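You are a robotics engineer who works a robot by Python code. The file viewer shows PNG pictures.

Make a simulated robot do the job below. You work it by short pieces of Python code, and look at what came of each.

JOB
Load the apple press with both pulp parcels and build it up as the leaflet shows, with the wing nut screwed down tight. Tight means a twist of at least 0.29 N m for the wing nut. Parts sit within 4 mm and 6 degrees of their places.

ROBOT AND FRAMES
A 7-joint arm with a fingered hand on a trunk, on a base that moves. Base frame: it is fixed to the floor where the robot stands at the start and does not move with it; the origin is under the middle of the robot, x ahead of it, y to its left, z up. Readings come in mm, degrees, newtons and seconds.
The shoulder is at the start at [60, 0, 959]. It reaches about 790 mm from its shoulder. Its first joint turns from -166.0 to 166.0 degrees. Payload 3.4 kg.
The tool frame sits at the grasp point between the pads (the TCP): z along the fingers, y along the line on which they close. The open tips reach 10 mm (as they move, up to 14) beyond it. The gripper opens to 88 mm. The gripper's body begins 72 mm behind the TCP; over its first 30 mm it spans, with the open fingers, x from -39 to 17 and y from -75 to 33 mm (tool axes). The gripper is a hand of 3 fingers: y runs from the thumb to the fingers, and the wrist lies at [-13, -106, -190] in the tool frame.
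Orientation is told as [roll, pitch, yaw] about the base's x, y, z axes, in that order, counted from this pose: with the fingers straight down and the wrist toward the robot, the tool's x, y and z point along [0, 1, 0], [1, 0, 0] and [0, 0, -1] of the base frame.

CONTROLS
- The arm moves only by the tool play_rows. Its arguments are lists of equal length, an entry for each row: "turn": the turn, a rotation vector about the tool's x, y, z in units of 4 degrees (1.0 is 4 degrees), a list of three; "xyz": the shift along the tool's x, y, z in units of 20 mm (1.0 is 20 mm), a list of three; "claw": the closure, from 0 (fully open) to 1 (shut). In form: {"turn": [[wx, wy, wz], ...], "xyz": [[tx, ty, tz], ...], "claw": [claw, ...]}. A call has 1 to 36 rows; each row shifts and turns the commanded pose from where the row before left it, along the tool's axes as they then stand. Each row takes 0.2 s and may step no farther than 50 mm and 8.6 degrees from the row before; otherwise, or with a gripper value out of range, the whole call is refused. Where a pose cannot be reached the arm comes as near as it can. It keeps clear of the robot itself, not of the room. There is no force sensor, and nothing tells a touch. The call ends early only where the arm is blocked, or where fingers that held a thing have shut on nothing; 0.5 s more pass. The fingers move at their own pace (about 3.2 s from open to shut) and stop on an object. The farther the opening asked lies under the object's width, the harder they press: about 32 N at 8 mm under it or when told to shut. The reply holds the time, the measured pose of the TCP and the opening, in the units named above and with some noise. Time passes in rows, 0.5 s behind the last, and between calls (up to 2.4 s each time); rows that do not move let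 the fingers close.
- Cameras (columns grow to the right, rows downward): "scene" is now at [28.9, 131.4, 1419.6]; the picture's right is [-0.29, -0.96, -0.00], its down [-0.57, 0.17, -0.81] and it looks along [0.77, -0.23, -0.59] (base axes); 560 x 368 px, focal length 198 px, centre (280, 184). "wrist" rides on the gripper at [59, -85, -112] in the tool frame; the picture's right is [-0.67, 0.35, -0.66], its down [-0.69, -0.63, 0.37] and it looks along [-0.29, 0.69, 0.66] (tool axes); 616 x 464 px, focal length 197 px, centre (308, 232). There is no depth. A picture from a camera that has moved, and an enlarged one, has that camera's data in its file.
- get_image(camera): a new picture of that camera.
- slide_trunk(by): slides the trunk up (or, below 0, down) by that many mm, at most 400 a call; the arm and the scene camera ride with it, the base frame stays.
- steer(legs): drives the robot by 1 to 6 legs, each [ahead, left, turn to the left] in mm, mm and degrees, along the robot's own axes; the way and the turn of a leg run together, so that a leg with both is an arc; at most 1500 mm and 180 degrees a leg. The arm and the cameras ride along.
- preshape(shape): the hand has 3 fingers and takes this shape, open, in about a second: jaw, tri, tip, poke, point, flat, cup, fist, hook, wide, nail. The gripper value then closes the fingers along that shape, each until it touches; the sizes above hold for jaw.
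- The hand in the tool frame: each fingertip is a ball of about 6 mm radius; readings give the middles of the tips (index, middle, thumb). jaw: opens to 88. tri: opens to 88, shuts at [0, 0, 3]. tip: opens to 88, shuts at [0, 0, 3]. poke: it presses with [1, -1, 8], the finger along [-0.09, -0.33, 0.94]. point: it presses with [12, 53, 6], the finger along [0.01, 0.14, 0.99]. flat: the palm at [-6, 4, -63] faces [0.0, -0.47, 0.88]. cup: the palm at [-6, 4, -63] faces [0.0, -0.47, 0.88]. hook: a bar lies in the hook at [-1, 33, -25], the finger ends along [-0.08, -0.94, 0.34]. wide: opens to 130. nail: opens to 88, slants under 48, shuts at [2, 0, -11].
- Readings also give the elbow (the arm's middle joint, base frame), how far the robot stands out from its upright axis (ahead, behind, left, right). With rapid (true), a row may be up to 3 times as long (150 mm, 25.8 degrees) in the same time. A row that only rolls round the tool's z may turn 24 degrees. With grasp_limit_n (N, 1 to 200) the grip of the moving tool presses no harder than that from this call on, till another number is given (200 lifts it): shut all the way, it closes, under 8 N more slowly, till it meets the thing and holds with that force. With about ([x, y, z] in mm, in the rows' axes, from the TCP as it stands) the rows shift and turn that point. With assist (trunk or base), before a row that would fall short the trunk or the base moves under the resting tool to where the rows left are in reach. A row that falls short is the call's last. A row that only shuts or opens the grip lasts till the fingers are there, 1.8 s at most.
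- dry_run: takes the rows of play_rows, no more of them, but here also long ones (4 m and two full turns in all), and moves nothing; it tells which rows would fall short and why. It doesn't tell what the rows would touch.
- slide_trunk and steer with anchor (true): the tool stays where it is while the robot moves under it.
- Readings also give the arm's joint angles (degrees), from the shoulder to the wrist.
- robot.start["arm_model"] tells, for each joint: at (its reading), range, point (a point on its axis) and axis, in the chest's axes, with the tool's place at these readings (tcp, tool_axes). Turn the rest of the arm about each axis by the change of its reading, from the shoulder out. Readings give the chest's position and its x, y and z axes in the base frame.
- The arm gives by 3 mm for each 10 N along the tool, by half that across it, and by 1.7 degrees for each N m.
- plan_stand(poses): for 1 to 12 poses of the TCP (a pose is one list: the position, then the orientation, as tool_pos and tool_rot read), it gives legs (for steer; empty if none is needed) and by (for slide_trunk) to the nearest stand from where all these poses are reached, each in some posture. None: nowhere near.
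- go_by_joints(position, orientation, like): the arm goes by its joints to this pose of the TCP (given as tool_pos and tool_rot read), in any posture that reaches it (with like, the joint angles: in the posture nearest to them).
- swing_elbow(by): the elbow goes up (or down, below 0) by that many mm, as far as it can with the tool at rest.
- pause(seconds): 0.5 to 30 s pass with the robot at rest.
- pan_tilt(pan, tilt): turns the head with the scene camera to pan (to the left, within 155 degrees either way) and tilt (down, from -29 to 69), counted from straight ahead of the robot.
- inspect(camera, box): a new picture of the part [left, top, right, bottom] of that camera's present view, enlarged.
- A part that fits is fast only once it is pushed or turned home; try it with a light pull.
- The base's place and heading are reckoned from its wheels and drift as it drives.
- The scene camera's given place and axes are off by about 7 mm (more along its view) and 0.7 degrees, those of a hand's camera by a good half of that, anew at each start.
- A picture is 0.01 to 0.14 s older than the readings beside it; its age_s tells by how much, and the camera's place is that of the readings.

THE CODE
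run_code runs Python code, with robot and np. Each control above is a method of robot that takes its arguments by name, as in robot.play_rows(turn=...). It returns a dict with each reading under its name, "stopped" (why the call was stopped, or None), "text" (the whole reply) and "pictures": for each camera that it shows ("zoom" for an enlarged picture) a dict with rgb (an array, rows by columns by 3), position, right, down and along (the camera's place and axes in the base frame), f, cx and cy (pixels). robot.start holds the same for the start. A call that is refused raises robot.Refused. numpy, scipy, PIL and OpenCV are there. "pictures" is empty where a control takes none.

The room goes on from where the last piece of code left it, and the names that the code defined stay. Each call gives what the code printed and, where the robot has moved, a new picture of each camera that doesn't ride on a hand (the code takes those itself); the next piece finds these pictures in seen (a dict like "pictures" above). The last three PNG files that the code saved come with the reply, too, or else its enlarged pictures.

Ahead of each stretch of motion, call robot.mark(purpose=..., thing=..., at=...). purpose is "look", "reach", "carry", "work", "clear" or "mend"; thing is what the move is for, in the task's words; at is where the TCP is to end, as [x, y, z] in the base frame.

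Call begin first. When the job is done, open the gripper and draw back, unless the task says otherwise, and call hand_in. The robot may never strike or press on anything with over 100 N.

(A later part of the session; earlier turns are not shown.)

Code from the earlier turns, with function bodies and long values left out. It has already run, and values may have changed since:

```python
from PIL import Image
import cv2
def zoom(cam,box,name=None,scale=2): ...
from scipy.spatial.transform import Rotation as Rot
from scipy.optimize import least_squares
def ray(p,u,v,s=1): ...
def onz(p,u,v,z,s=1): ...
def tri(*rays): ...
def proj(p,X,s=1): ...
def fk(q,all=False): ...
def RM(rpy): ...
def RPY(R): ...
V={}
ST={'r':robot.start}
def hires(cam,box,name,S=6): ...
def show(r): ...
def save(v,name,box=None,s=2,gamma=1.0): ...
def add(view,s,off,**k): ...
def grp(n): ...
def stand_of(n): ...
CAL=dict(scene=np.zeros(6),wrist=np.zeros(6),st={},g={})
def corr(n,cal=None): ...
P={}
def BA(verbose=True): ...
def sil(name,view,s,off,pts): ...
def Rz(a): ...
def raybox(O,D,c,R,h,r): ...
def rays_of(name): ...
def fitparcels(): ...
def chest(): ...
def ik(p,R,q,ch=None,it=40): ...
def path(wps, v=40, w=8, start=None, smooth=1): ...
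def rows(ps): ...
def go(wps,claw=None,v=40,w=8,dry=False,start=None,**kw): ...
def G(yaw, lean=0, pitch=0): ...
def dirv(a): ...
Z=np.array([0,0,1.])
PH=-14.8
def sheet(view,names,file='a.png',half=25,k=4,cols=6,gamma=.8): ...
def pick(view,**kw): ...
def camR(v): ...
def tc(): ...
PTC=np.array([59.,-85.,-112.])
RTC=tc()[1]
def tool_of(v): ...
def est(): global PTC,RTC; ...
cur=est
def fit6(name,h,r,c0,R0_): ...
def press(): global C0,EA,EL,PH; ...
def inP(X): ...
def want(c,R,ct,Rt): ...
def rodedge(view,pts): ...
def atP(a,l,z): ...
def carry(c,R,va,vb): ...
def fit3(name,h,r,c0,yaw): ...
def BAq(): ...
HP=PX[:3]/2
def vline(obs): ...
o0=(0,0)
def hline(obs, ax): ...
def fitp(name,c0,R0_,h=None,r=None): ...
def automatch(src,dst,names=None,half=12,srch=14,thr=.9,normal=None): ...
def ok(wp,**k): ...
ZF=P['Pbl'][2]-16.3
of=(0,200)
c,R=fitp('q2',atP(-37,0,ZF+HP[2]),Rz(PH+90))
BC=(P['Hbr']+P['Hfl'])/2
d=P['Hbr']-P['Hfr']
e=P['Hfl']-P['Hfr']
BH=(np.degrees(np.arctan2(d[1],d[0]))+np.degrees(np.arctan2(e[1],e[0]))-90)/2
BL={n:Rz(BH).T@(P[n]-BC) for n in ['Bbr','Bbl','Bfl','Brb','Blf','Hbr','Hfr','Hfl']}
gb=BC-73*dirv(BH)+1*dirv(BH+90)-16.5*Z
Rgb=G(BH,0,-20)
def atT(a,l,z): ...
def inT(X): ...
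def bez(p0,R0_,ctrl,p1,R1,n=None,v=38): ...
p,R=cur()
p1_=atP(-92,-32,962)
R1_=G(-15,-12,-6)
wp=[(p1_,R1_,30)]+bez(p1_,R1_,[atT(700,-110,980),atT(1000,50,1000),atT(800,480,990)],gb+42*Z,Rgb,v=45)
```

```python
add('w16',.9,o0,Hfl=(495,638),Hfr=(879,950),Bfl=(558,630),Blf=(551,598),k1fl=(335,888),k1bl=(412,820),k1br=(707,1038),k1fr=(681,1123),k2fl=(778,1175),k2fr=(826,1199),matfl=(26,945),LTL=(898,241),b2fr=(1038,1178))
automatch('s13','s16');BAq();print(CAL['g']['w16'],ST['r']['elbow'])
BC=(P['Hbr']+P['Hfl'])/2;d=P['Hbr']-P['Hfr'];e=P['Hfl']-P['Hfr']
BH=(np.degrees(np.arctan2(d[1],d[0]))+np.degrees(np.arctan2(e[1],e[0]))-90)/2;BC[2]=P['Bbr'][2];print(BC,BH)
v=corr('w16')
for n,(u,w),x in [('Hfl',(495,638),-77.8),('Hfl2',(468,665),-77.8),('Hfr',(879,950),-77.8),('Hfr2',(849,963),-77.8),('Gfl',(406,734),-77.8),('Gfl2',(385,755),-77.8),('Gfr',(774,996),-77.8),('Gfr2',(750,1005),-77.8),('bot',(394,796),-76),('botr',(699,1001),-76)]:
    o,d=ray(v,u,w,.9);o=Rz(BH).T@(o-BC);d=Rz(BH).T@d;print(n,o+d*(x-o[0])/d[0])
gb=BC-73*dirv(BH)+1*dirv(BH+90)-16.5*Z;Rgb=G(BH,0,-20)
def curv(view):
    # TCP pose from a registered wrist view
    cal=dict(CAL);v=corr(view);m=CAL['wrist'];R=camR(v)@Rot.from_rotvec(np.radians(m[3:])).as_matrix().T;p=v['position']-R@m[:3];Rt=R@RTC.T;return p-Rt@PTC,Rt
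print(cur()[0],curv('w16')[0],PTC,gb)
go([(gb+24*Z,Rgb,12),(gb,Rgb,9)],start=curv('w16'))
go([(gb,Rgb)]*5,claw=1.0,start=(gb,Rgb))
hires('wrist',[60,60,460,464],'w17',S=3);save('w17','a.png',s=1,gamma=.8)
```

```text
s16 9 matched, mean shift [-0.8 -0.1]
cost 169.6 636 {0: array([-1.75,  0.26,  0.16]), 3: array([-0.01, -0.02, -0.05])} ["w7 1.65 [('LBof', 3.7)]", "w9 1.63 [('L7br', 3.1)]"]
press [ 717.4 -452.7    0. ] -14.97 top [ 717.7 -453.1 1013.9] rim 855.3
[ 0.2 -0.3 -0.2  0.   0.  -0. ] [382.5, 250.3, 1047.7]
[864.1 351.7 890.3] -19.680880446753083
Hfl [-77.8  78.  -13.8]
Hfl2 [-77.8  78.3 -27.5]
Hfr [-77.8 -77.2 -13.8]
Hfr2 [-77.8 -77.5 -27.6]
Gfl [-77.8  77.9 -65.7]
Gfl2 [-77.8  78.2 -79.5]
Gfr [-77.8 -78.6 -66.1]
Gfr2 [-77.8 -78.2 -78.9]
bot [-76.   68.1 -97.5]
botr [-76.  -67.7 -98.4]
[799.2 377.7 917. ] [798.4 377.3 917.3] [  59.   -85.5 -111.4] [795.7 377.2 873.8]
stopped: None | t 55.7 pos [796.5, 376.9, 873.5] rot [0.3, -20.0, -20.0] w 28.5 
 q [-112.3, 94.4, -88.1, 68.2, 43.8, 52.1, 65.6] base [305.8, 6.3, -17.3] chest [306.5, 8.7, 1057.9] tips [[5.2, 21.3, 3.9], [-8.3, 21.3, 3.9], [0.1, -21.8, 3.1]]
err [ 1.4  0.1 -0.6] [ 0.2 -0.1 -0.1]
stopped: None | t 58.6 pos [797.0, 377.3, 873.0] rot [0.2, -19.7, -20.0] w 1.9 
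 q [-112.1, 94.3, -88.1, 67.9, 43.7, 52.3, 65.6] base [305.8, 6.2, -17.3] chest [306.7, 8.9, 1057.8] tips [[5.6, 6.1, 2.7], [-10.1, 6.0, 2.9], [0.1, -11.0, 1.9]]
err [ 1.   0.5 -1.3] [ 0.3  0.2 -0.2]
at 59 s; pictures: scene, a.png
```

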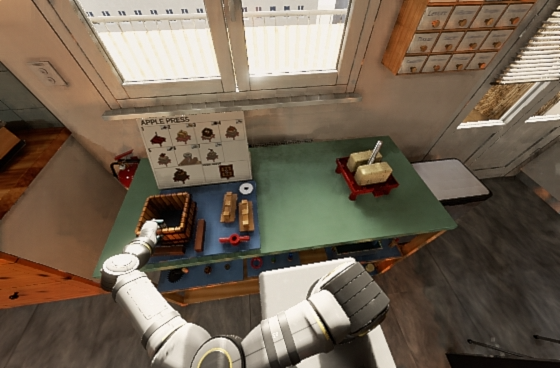

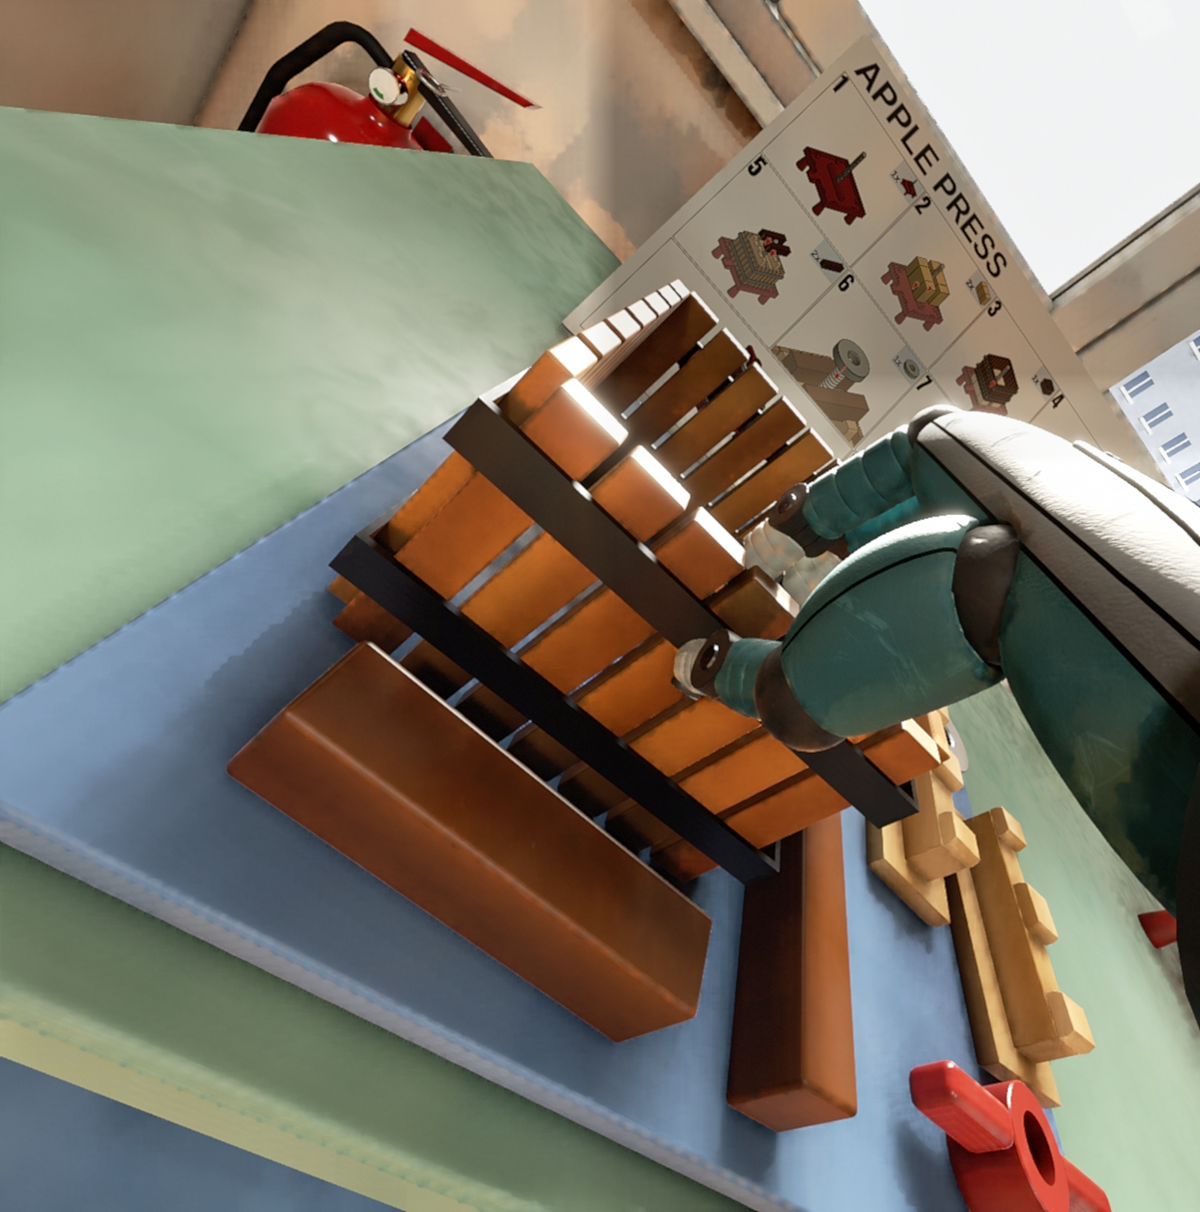

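```python
BM=dict(Hfl=(-77.9,77.9,-13.8),Hfl2=(-77.9,77.9,-27.5),Hfr=(-77.9,-77.9,-13.8),Hfr2=(-77.9,-77.9,-27.5),Gfl=(-77.9,77.9,-65.8),Gfl2=(-77.9,77.9,-79.4),Gfr=(-77.9,-77.9,-65.8),Gfr2=(-77.9,-77.9,-79.4),bot=(-75.8,68,-98.5),botr=(-75.8,-68,-98.5),Bfl=(-75.7,68.1,0),Blf=(-68.1,75.7,0),Blb=(68.1,75.7,0),Bbl=(75.7,68.1,0),Bbr=(75.7,-68.1,0),Brb=(68.1,-75.7,0),Bfr=(-75.7,-68.1,0),Brf=(-68.1,-75.7,0),Hbl=(77.9,77.9,-13.8),Hbr=(77.9,-77.9,-13.8),Hbl2=(77.9,77.9,-27.5),Gbl=(77.9,77.9,-65.8),Gbl2=(77.9,77.9,-79.4))
def pnp(M,obs,c0,R0_):
    # obs: list of (view,scale,offset,{name:(u,v)})
    L=[(np.array(M[n],float),)+ray(corr(v),u/s+off[0],w/s+off[1]) for v,s,off,d in obs for n,(u,w) in d.items()]
    Xm,O,D=[np.array(a) for a in zip(*L)]
    def res(x): return np.cross(Xm@(Rot.from_rotvec(np.radians(x[3:])).as_matrix()@R0_).T+c0+x[:3]-O,D).ravel()
    s=least_squares(res,np.zeros(6),loss='soft_l1',f_scale=.6)
    c=c0+s.x[:3];R=Rot.from_rotvec(np.radians(s.x[3:])).as_matrix()@R0_
    print('c',c,'inP',inP(c),'rpy',Rot.from_matrix(R).as_euler('xyz',degrees=True),'res',np.linalg.norm(s.fun.reshape(-1,3),axis=1));return c,R
pnp(BM,[('w17',1,o0,dict(Hfl=(479,396),Hfl2=(443,438),Hfr=(918,811),Hfr2=(878,829),Gfl=(357,533),Gfl2=(329,566),Gfr=(779,871),Gfr2=(745,885),Blf=(549,351),Blb=(680,279)))],BC,Rz(BH))
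robot.mark(purpose='carry',thing='basket',at=atP(-73,1,923).tolist())
p,R=cur()
go([(p+5*Z,R),(p+14*Z+2*dirv(BH),R),(p+26*Z+5*dirv(BH),R),(p+40*Z+10*dirv(BH),R),(p+50*Z+14*dirv(BH),R)])
hires('wrist',[60,60,460,464],'w18',S=3);save('w18','a.png',(200,150,1100,1050),s=1,gamma=.7)
```

```text
c [865.7 353.3 890.2] inP [-64.9 817.  890.2] rpy [  0.1  -0.2 -19.9] res [0.3 0.2 0.3 0.1 0.2 0.7 0.4 0.3 0.2 0.3]
stopped: None | t 60.8 pos [811.3, 370.8, 922.3] rot [0.0, -19.9, -19.8] w 2.4 
 q [-110.2, 88.6, -89.6, 67.5, 41.5, 53.9, 61.1] base [305.8, 6.3, -17.3] chest [307.0, 9.0, 1057.8] tips [[5.4, 6.3, 3.1], [-7.6, 9.1, 4.1], [-1.5, -11.2, 1.3]]
err [ 0.8 -2.1 -0.7] [-0.3 -0.   0.1]
at 61 s; pictures: scene, a.png
```

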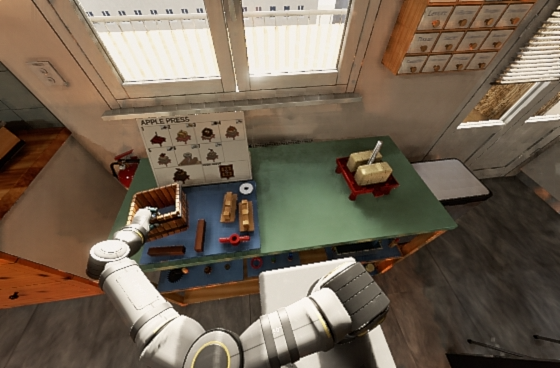

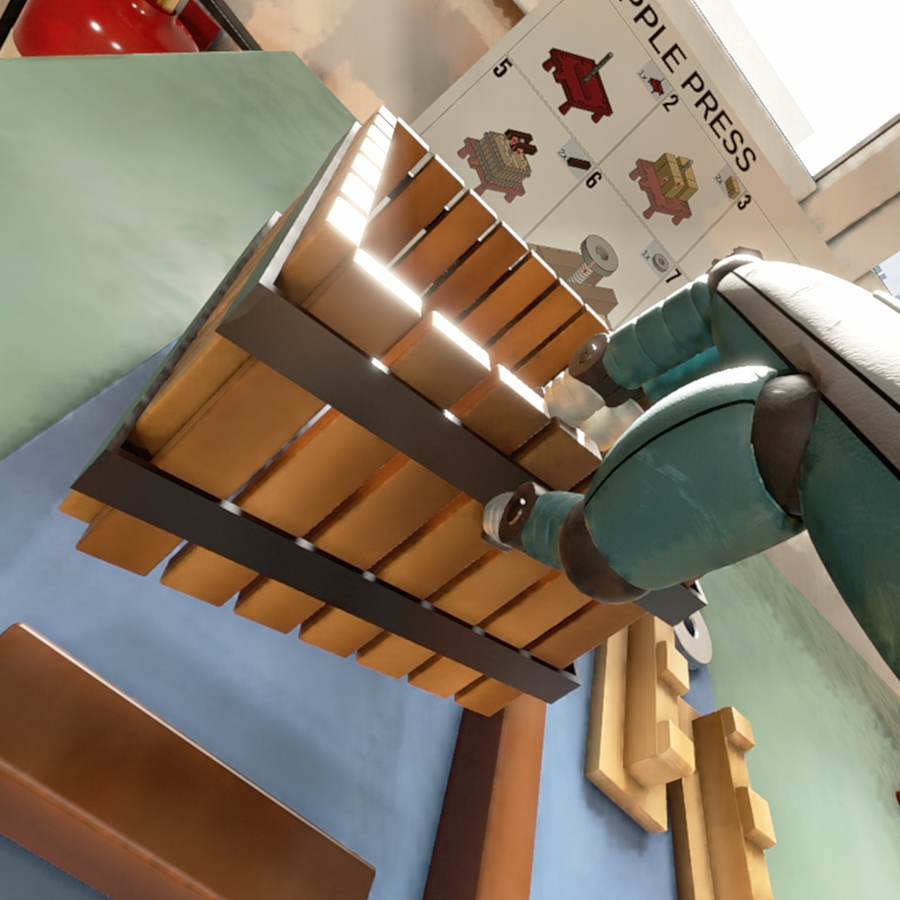

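```python
of=(200,150)
c18,R18=pnp(BM,[('w18',1,of,dict(Hfl=(259,282),Hfl2=(215,330),Hfr=(708,604),Hfr2=(673,626),Gfl=(105,448),Gfl2=(70,487),Gfr=(581,685),Gfr2=(549,704),Blb=(382,104),Hbl=(356,121),bot=(74,547),botr=(489,717),Gbl=(277,211)))],BC+40*Z,Rz(BH))
for sx in(-1,1):
    for sy in(-1,1): print((c18+R18@[76*sx,76*sy,-99]).round(1),end=' ')
p,R=cur();print('\nTCP in basket',R18.T@(p-c18),[R18.T@(p+R@t-c18) for t in ST['r']['fingertips']])
hires('scene',[115,170,215,265],'s18');save('s18','b.png',s=1.5,gamma=.8)
```

```text
c [885.4 361.4 929.6] inP [-48.  829.9 929.6] rpy [ 0.7  7.8 -6.4] res [0.1 0.1 0.3 0.4 0.1 0.2 0.  0.6 0.1 0.2 0.3 0.4 0.3]
[788.8 297.  840.8] [806.  448.  842.8] [938.5 280.3 820.2] [955.6 431.3 822.1] 
TCP in basket [-73.6   0.8 -17.8] [array([-65.5,   4.4, -17.6]), array([-65.6,  -8.9, -17.4]), array([-83. ,   1.6, -24.2])]
at 61 s; pictures: b.png
```

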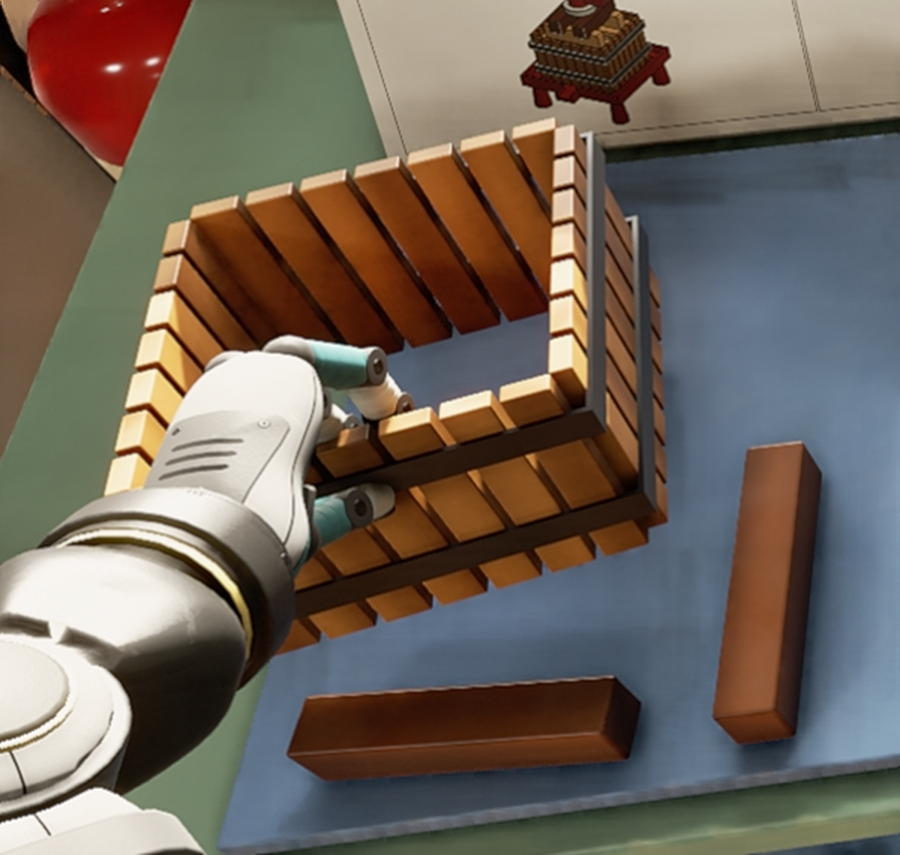

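```python
c18,R18=pnp(BM,[('w18',1,of,dict(Hfl=(259,282),Hfl2=(215,330),Hfr=(708,604),Hfr2=(673,626),Gfl=(105,448),Gfl2=(70,487),Gfr=(581,685),Gfr2=(549,704),Blb=(382,104),Hbl=(356,121),bot=(74,547),botr=(489,717),Gbl=(277,211))),('s18',1.5,o0,dict(Bbr=(554,117),Bbl=(194,207),Hbr=(591,132),Hfr=(591,411)))],BC+40*Z,Rz(BH))
pt,Rt=want(c18,R18,atP(0,0,1014+28+99),Rz(PH));print(inT(pt),RPY(Rt))
p,R=cur()
wp=bez(p,R,[atT(690,590,1080),atT(830,200,1150),atT(770,-100,1130)],pt,Rt,n=36)
q=ST['r']['joint angles']
for w_ in wp[::3]:
    D=w_[1]@R.T;c=w_[0]+D@(c18-p);print(inP(c).round(),min((c+D@R18@[76*sx,76*sy,-99])[2] for sx in(-1,1) for sy in(-1,1)).round(),end=' | ')
if ok(wp):
    go(wp)
    hires('wrist',[0,0,460,464],'w19',S=3);save('w19','a.png',s=.9,gamma=.8)
```

```text
c [885.  361.7 929.7] inP [-48.5 830.1 929.7] rpy [ 0.8  7.9 -6.3] res [0.3 0.3 0.4 0.6 0.5 0.5 0.3 0.7 0.4 0.2 0.3 0.1 0.8 0.7 1.1 1.  1.6]
[ 748.4 -214.8 1122.9] [  1.1 -27.7 -28.9]
[-47. 829. 938.] 829.0 | [-28. 795. 998.] 889.0 | [  -8.  731. 1042.] 935.0 | [  10.  659. 1074.] 967.0 | [  23.  583. 1097.] 991.0 | [  33.  504. 1114.] 1009.0 | [  39.  425. 1127.] 1023.0 | [  41.  345. 1136.] 1033.0 | [  39.  265. 1142.] 1040.0 | [  33.  185. 1145.] 1044.0 | [  22.  105. 1145.] 1045.0 | [   6.   26. 1142.] 1043.0 | 36 every row is in reach
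stopped: stopped in row 12: the held thing left the tool; the commanded pose is now the measured one | t 65.5 pos [819.7, 144.3, 1078.8] rot [0.5, -22.3, -22.5] w 0.1 
 q [-66.4, 6.5, -14.3, 108.2, -67.8, 49.4, 97.7] base [305.8, 6.2, -17.3] chest [304.8, 7.8, 1058.0] tips [[3.0, -11.9, -3.2], [-7.1, -0.4, 2.1], [-13.0, 12.7, -8.0]]
time_s: 65.5
tool_pos: [819.7, 144.3, 1078.8]
tool_rot: [0.5, -22.3, -22.5]
gripper_width: 0.1
shape: jaw
fingertips: [[3.0, -11.9, -3.2], [-7.1, -0.4, 2.1], [-13.0, 12.7, -8.0]]
joint angles: [-66.4, 6.5, -14.3, 108.2, -67.8, 49.4, 97.7]
elbow: [410.2, 30.2, 1310.3]
joints allow a turn about the tool's z of: [110.0, -40.0]
trunk travel left (down, up): [-531.0, 59.0]
robot x, y, heading: [305.8, 6.2, -17.3]
stands out: [472.0, 270.0, 376.0, 269.0]
chest position: [304.8, 7.8, 1058.0]
chest axes: [[0.9528, -0.3037, 0.0005], [0.3037, 0.9528, -0.0009], [-0.0002, 0.001, 1.0]]
head pan, tilt: [-8.0, 52.1]
stopped in row 12: the held thing left the tool; the commanded pose is now the measured one
err [172.2 577.9 -44.2] [1.8 5.1 6.1]
at 65 s; pictures: scene, a.png
```

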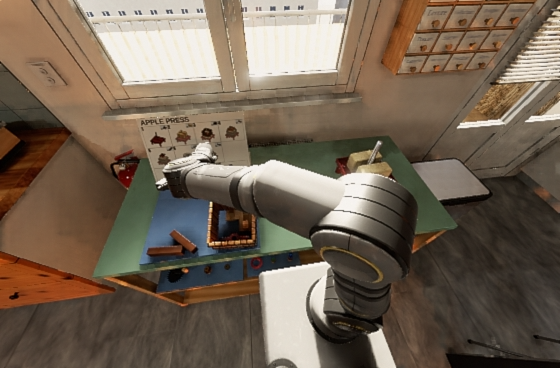

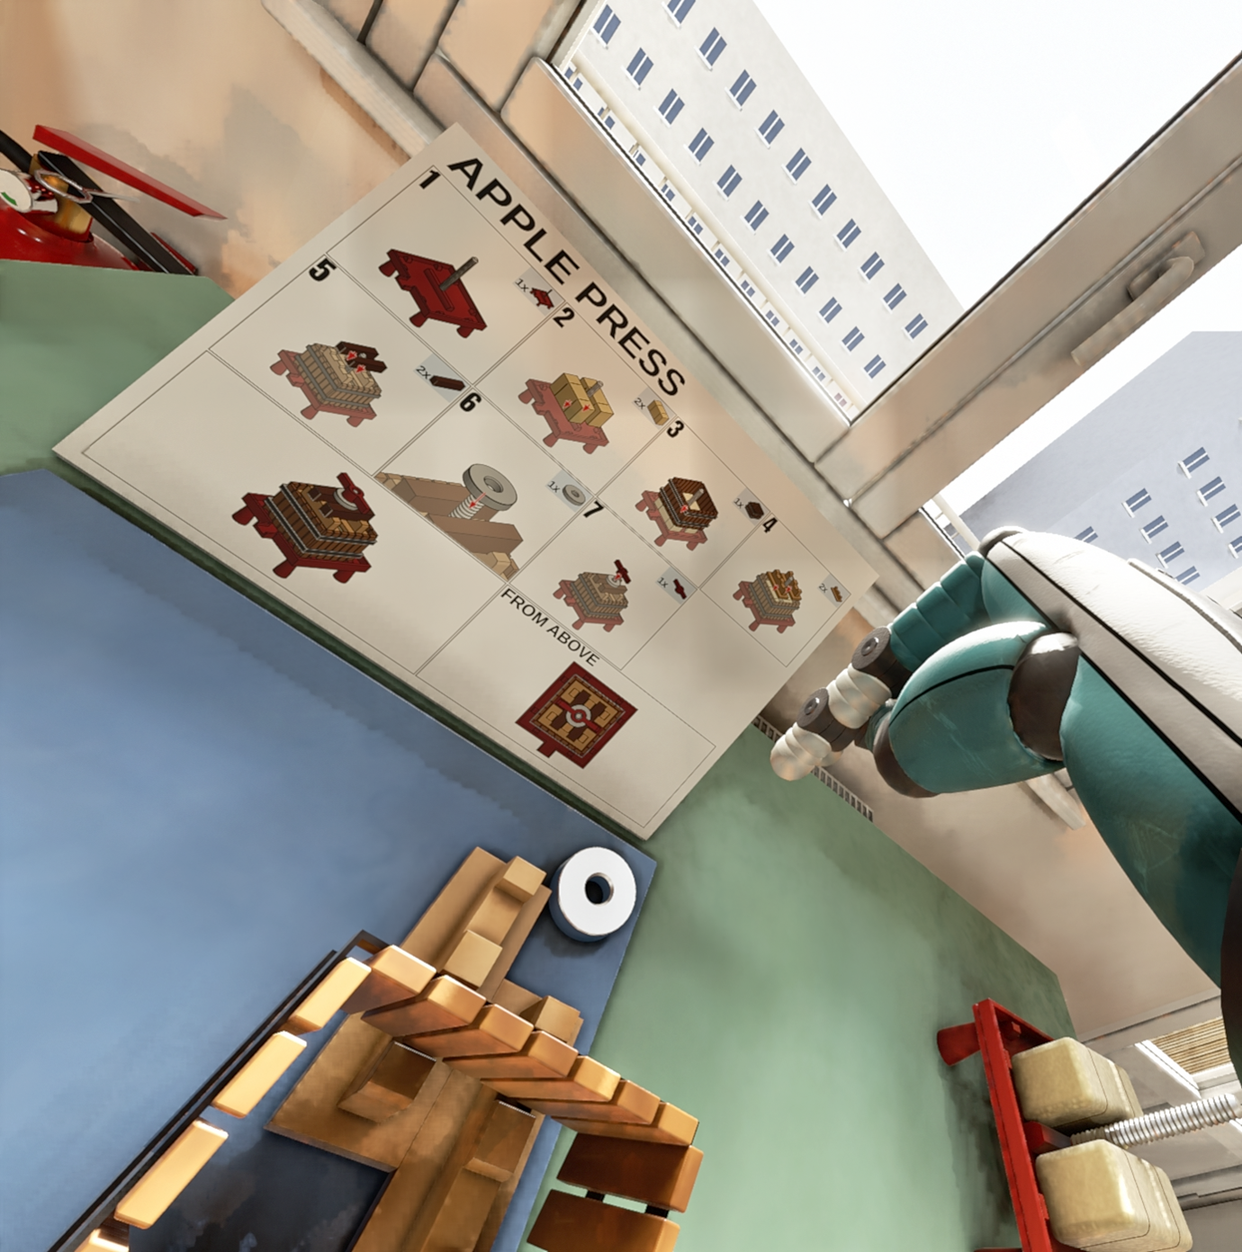

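```python
hires('scene',[135,185,275,268],'s19');save('s19','a.png',s=2,gamma=.8)
hires('scene',[150,125,243,200],'s19h');save('s19h','b.png',s=1.5,gamma=.8)
```

```text
at 65 s; pictures: a.png, b.png
```

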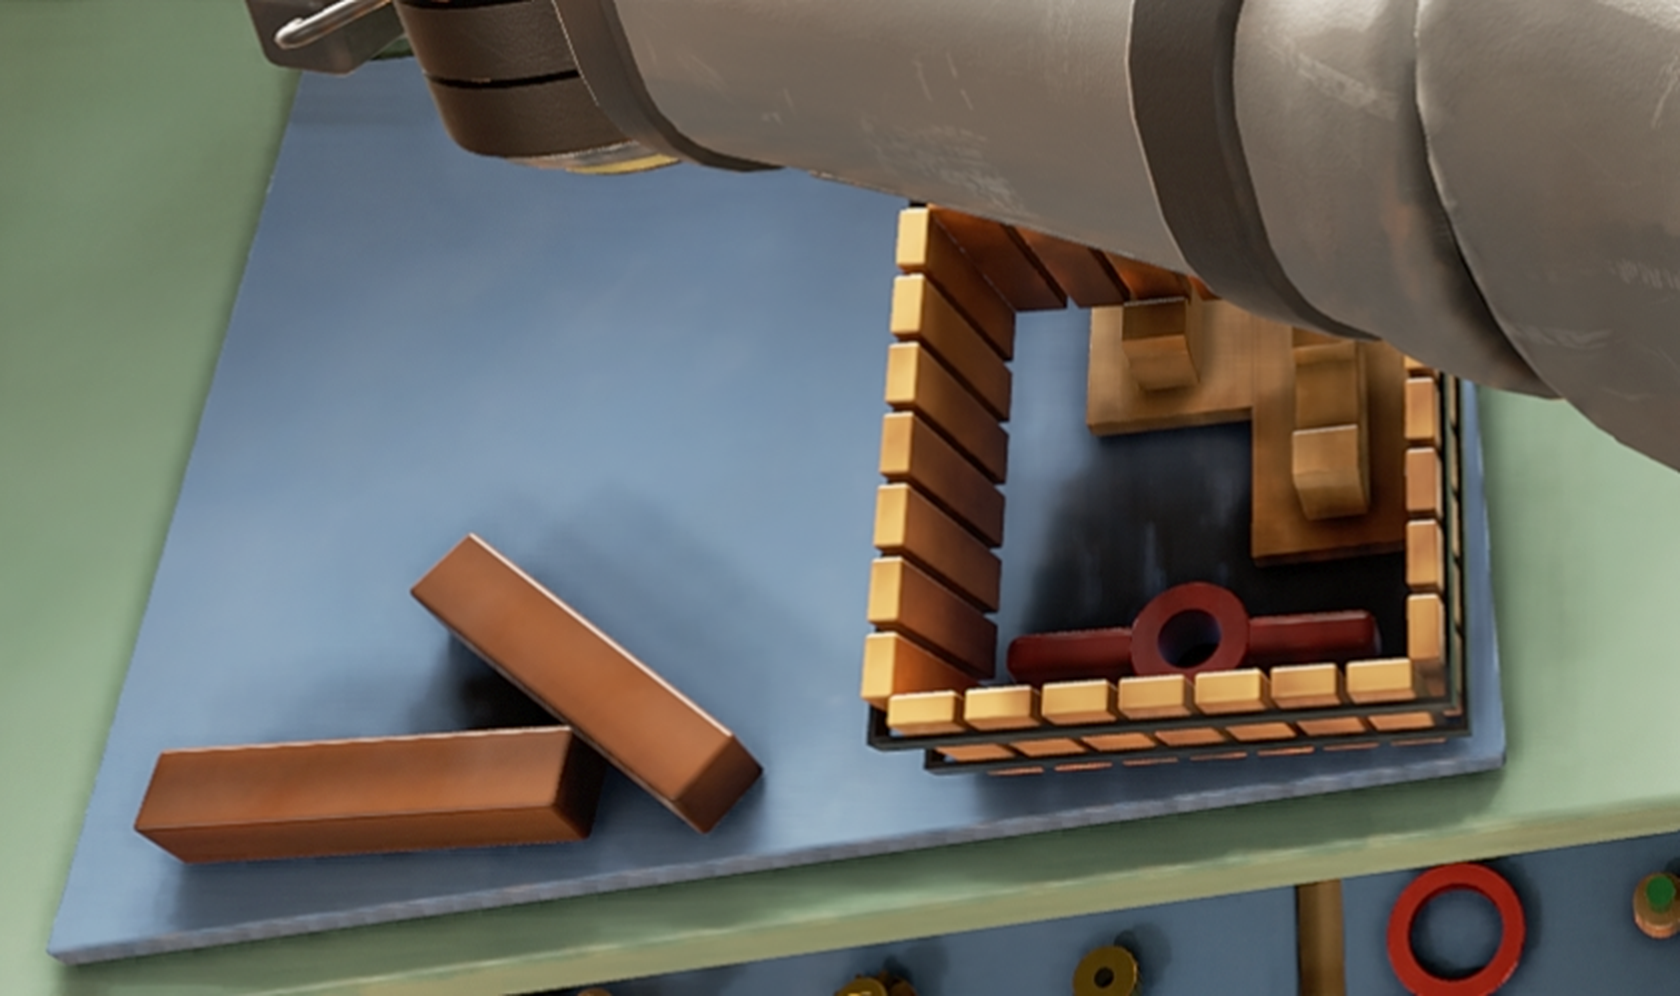

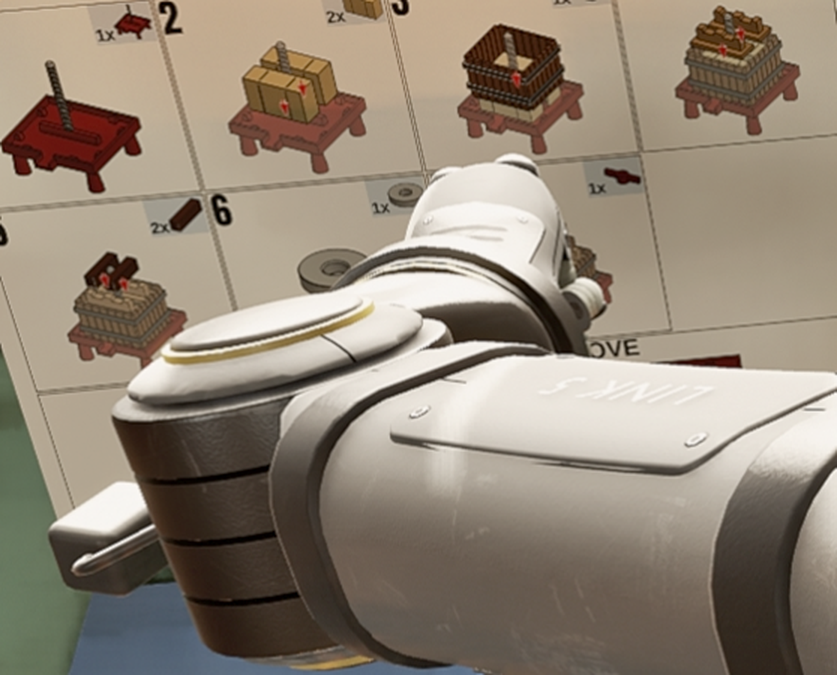

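```python
add('s19',2,o0,matfl=(48,948),matfr=(1505,756))
add('w19',.9,o0,LTL=(457,122),LTR=(878,579),Atl=(578,660),Atr=(638,710),Abr=(584,769),Abl=(515,721),Ac=(579,716),LAtr=(715,746),L4br=(787,666),L7br=(622,670),matbr=(657,862),Pbl=(989,998),washer=(600,887))
BAq()
ob=[('s19',2,o0,dict(Blf=(861,696),Blb=(900,209),Bfl=(887,721),Bfr=(1411,682),Brf=(1441,657))),('w19',.9,o0,dict(Bbl=(392,945),Blb=(349,957),Bbr=(699,1120),Brb=(703,1150)))]
c19,R19=pnp(BM,ob,atT(650,370,905),Rz(-22));print(inT(c19))
for vn,s,pts in [('s19',2,dict(Hfl=(867,739),Hfl2=(878,751),Gfl=(924,763),Gfl2=(933,774),Hfr=(1455,699),Gfr=(1467,723)))]:
    for n,(u,w) in pts.items(): print(n,(u,w),proj(corr(vn),c19+R19@BM[n],s)[0],'flipped',proj(corr(vn),c19+R19@(BM[n]-5.4*Z),s)[0])
for n,uv in dict(Hbl=(362,929),Gbl=(334,949)).items(): print(n,uv,proj(corr('w19'),c19+R19@BM[n],.9)[0],'flipped',proj(corr('w19'),c19+R19@(BM[n]-5.4*Z),.9)[0])
for sx in(-1,1):
    for sy in(-1,1): print(inT(c19+R19@[76*sx,76*sy,-99]).round(1),end=' ')
```

```text
cost 193.2 666 {0: array([-1.57,  0.43,  0.14]), 3: array([ 0.2 , -0.18, -0.07])} ["w19 1.58 [('LTR', 3.1), ('Atl', 4.0)]", "w7 1.64 [('LBof', 3.7)]", "w9 1.6 [('L7br', 3.1)]"]
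press [ 717.4 -453.     0. ] -15.01 top [ 717.7 -453.3 1014.2] rim 855.5
c [717.2 149.4 907. ] inP [-156.2  581.8  907. ] rpy [  0.4 -12.6 -22. ] res [0.2 0.1 0.6 0.6 1.1 0.2 0.2 0.7 0.5]
[637.2 361.5 907. ]
Hfl (867, 739) [864.8 742.7] flipped [871.  745.7]
Hfl2 (878, 751) [880.2 750.3] flipped [886.2 753.2]
Gfl (924, 763) [920.4 770.1] flipped [925.7 772.8]
Gfl2 (933, 774) [933.7 776.7] flipped [938.9 779.2]
Hfr (1455, 699) [1452.9  698.8] flipped [1454.6  702.2]
Gfr (1467, 723) [1467.7  728.9] flipped [1469.1  731.8]
Hbl (362, 929) [361.2 929.1] flipped [357.4 931.6]
Gbl (334, 949) [328.8 950.2] flipped [326.  952.1]
[579.3 290.3 793.3] [590.3 441.9 794.4] [727.2 279.4 826.3] [738.2 431.  827.4]
at 65 s; pictures: none, as the robot has not moved
```

```python
robot.mark(purpose='mend',thing='basket',at=c19.tolist())
r=show(robot.preshape(shape='wide'));ST['claw']=0.0
print(r['text'][:400])
hires('wrist',[200,130,430,400],'w20',S=4);save('w20','a.png',s=1,gamma=.8)
hires('scene',[160,115,253,190],'s20');save('s20','b.png',s=1.5,gamma=.9)
```

```text
stopped: None | t 66.4 pos [819.7, 144.6, 1078.6] rot [0.4, -22.4, -22.6] w 105.0 
 q [-66.4, 6.6, -14.3, 108.1, -67.7, 49.5, 97.7] base [305.8, 6.3, -17.3] chest [304.8, 7.9, 1058.0] tips [[4.8, 67.0, -10.8], [-7.9, 69.6, -8.8], [-2.1, -63.9, -6.5]]
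time_s: 66.4
tool_pos: [819.7, 144.6, 1078.6]
tool_rot: [0.4, -22.4, -22.6]
gripper_width: 105.0
shape: wide
fingertips: [[4.8, 67.0, -10.8], [-7.9, 69.6, -8.8], [-2.1, -63.9, -6.5]]
joint angles: [-66.4, 6.6, -14.3, 108.1, -67.7, 49.5, 97.7]
elbow: [408.4, 31.9, 1312.7]
trunk travel left (down, up): [-531.0, 59.0]
robot x, y, heading: [305.8, 6.3, -17.3]
stands out: [515.0, 270.0, 377.0, 269.0]
c
at 67 s; pictures: scene, a.png, b.png
```

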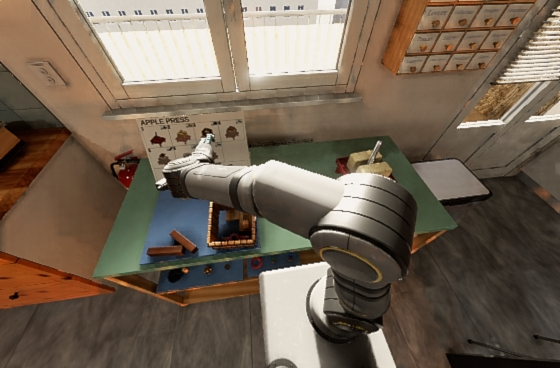

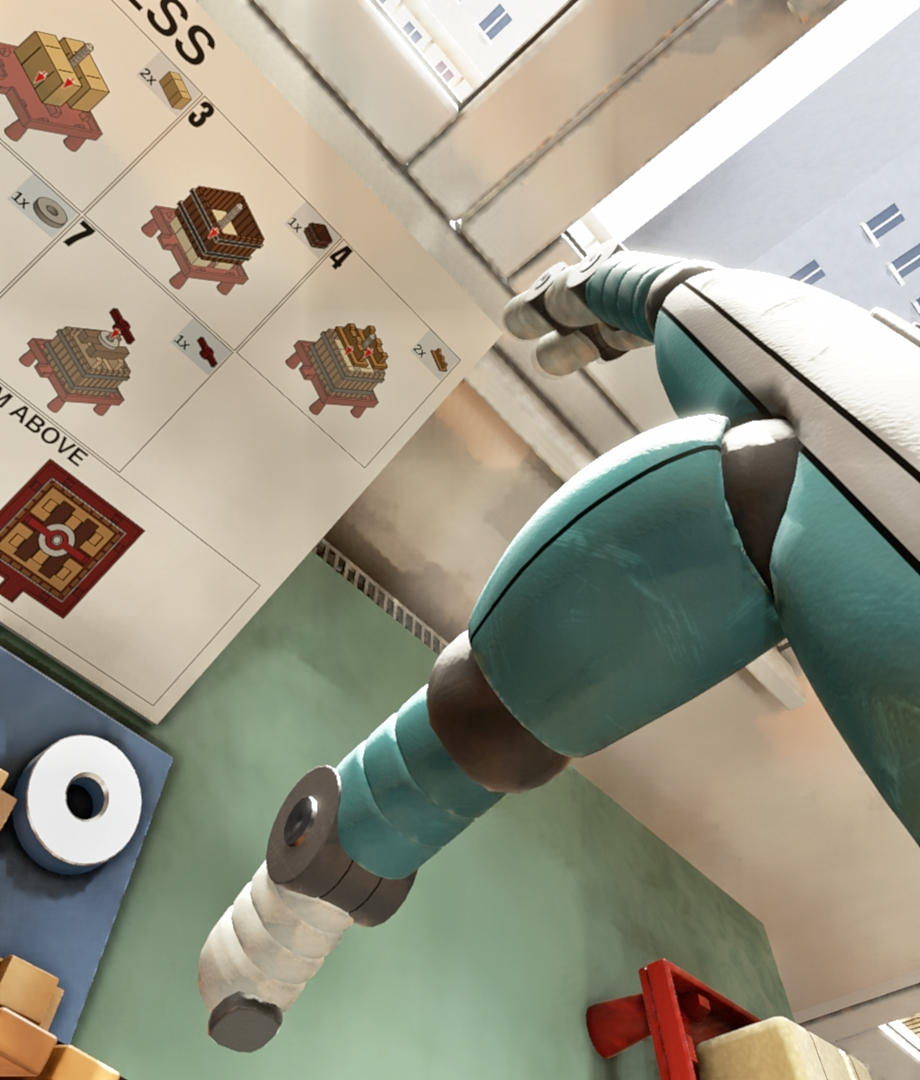

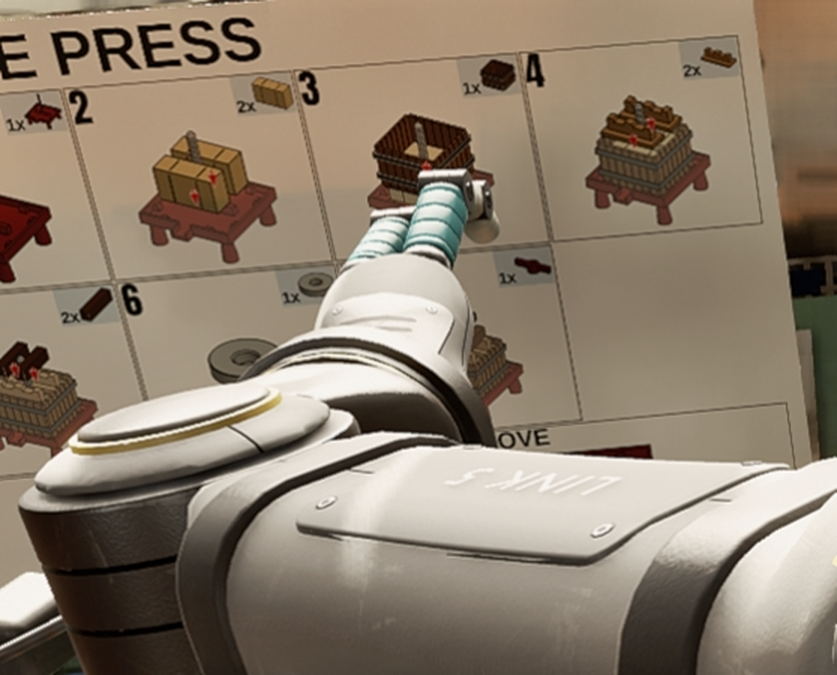

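```python
def sim(wps,q=None,start=None,every=4):
    q=np.array(q if q is not None else ST['r']['joint angles'],float);ps=path(wps,start=start)
    for i,(p,R) in enumerate(ps):
        q,e=ik(p,R,q)
        if i%every==0 or i==len(ps)-1: print(i,inT(p).round(),q.round(),round(e))
    return q
TL=np.array([-1.5,1.5,-6.])
for nm,Rrel in [('opt1',G(-90,-38)),('opt2',G(0,45))]:
    Rg=R19@Rrel;g=c19+R19@[0,0,-15]-Rg@TL;Rp=Rz(PH)@Rrel;pl=atP(0,0,ZF+99-15)-Rp@TL
    wp=[(g+70*Z,Rg),(g,Rg),(g+60*Z,Rz(-22)@Rrel),(pl+200*EL+30*Z,Rp),(pl+190*EL+200*Z,Rp),(pl+200*Z,Rp),(pl,Rp)]
    print(nm);sim(wp);T,X=rows(path(wp,v=100,w=20));print(robot.dry_run(turn=T,xyz=X,claw=[0]*len(T))['text'])
hires('wrist',[200,130,430,420],'w21',S=4);hires('scene',[160,115,253,190],'s21')
a=V['w21']['rgb'];b=cv2.resize(V['s21']['rgb'][50:260,200:400],None,fx=4,fy=4,interpolation=cv2.INTER_CUBIC)
o=np.zeros((a.shape[0],a.shape[1]+b.shape[1],3),np.uint8);o[:,:a.shape[1]]=a;o[:b.shape[0],a.shape[1]:]=b;Image.fromarray(o).save('a.png')
```

```text
opt1
0 [ 735.  389. 1079.] [-66.   7. -14. 108. -68.  50.  98.] 0
4 [ 706.  380. 1039.] [-73.  13. -13. 113. -71.  66. 141.] 0
8 [676. 371. 999.] [-79.  23. -15. 110. -60.  76. 172.] 3
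12 [646. 363. 960.] [-120.   56.  -68.  104.   -7.   67.  172.] 0
16 [646. 363. 950.] [-115.   55.  -69.  101.    1.   70.  157.] 0
20 [708. 227. 949.] [-112.   47.  -78.  123.   -7.   46.  148.] 0
24 [770.  91. 949.] [-89.  43. -80. 129. -14.  21. 136.] 0
28 [817. -12. 983.] [-64.  33. -76. 121. -22.  13. 122.] 0
32 [ 817.  -20. 1119.] [-85.  15. -98. 108. -28.  36. 110.] 0
36 [ 824. -172. 1119.] [-22.  16. -57.  96.  -5.  27.  76.] 0
40 [ 826. -210.  999.] [ -2.  27. -41. 102.  10.   7.  64.] 0
42 [ 826. -210.  919.] [  5.  36. -31. 105.  13.  -5.  64.] 0
would fall short: row 5, 6, 7 (row 5: the arm would meet the robot's body; short by 33.0 mm and 20.0 degrees; another posture of the arm reaches the last pose; with assist the robot looks for a place from which the rows are in reach)
fingertips at the last pose, as now bent (base frame): [[701.0, -519.0, 930.0], [691.0, -519.0, 921.0], [733.0, -385.0, 923.0]]
opt2
0 [ 735.  389. 1079.] [-66.   7. -14. 108. -68.  50.  98.] 0
4 [672. 368. 997.] [-72.  22. -10. 103. -60.  74.  88.] 0
8 [640. 358. 887.] [-73.  44.  -8.  98. -55.  79.  92.] 0
12 [671. 290. 947.] [-63.  25.  -9. 108. -54.  72.  72.] 0
16 [733. 154. 947.] [-51.  16. -20. 123. -70.  52.  69.] 0
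20 [795.  19. 948.] [-36.  19. -32. 122. -88.  30.  67.] 0
24 [ 811.  -21. 1050.] [-30.   7. -32. 113. -66.  31.  31.] 0
28 [ 815. -101. 1118.] [-20.   6. -36. 101. -42.  28.  -2.] 0
32 [ 820. -215. 1078.] [  5.  18. -28.  94.  -8.  15. -40.] 0
36 [ 820. -215.  918.] [  3.  37. -31. 103.  -5. -10. -33.] 0
every row is in reach
fingertips at the last pose, as now bent (base frame): [[786.0, -462.0, 921.0], [786.0, -472.0, 929.0], [651.0, -433.0, 924.0]]
at 67 s; pictures: scene, a.png
```

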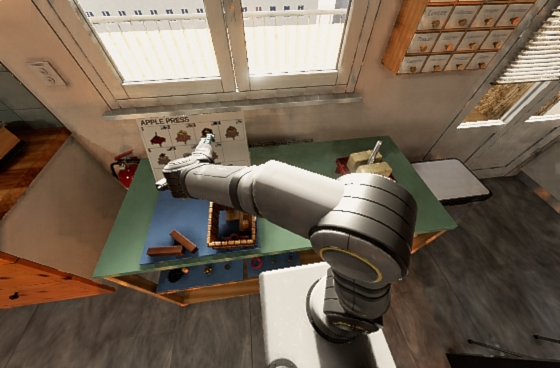

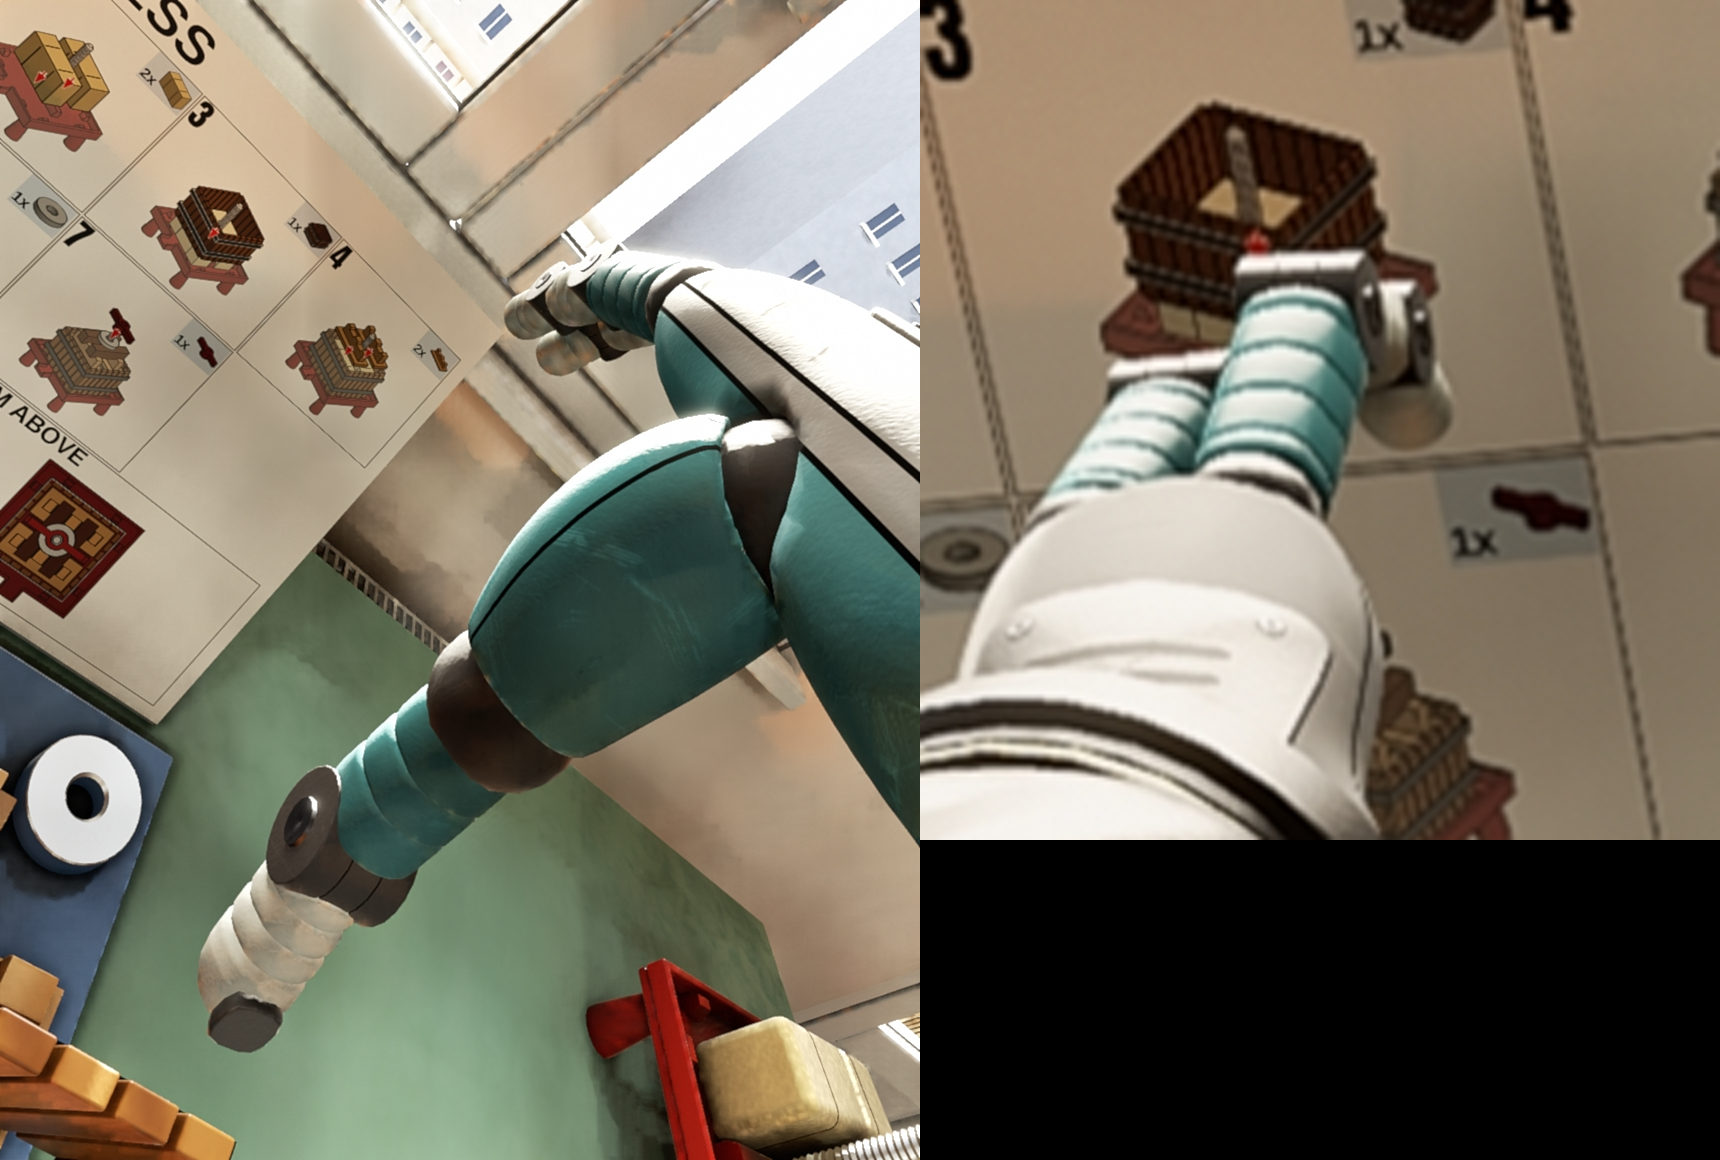

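```python
TL=np.array([-1.3,1.0,-4.5]);Rrel=G(0,48)
Rg=R19@Rrel;g=c19+R19@[0,0,-17]-Rg@TL
robot.mark(purpose='mend',thing='basket',at=g.tolist())
p,R=cur()
wp=bez(p,R,[g+R19@[0,0,130]],g+R19@[0,0,45],Rg,v=30)
go(wp,claw=.28)
hires('wrist',[0,0,460,464],'w22',S=3);save('w22','a.png',s=.9,gamma=.7)
hires('scene',[185,180,278,262],'s22');save('s22','b.png',s=1.5,gamma=.8)
```

```text
stopped: None | t 68.9 pos [709.9, 149.8, 929.6] rot [-47.3, -12.7, -22.1] w 90.8 
 q [-73.3, 38.1, -6.3, 98.0, -55.3, 85.4, 87.0] base [305.8, 6.2, -17.3] chest [304.9, 9.4, 1056.6] tips [[4.7, 49.1, 1.9], [-9.5, 52.9, 2.1], [0.3, -53.6, -0.4]]
err [-0.5  0.7 -0.2] [ 0.1 -0.2  0. ]
at 69 s; pictures: scene, a.png, b.png
```

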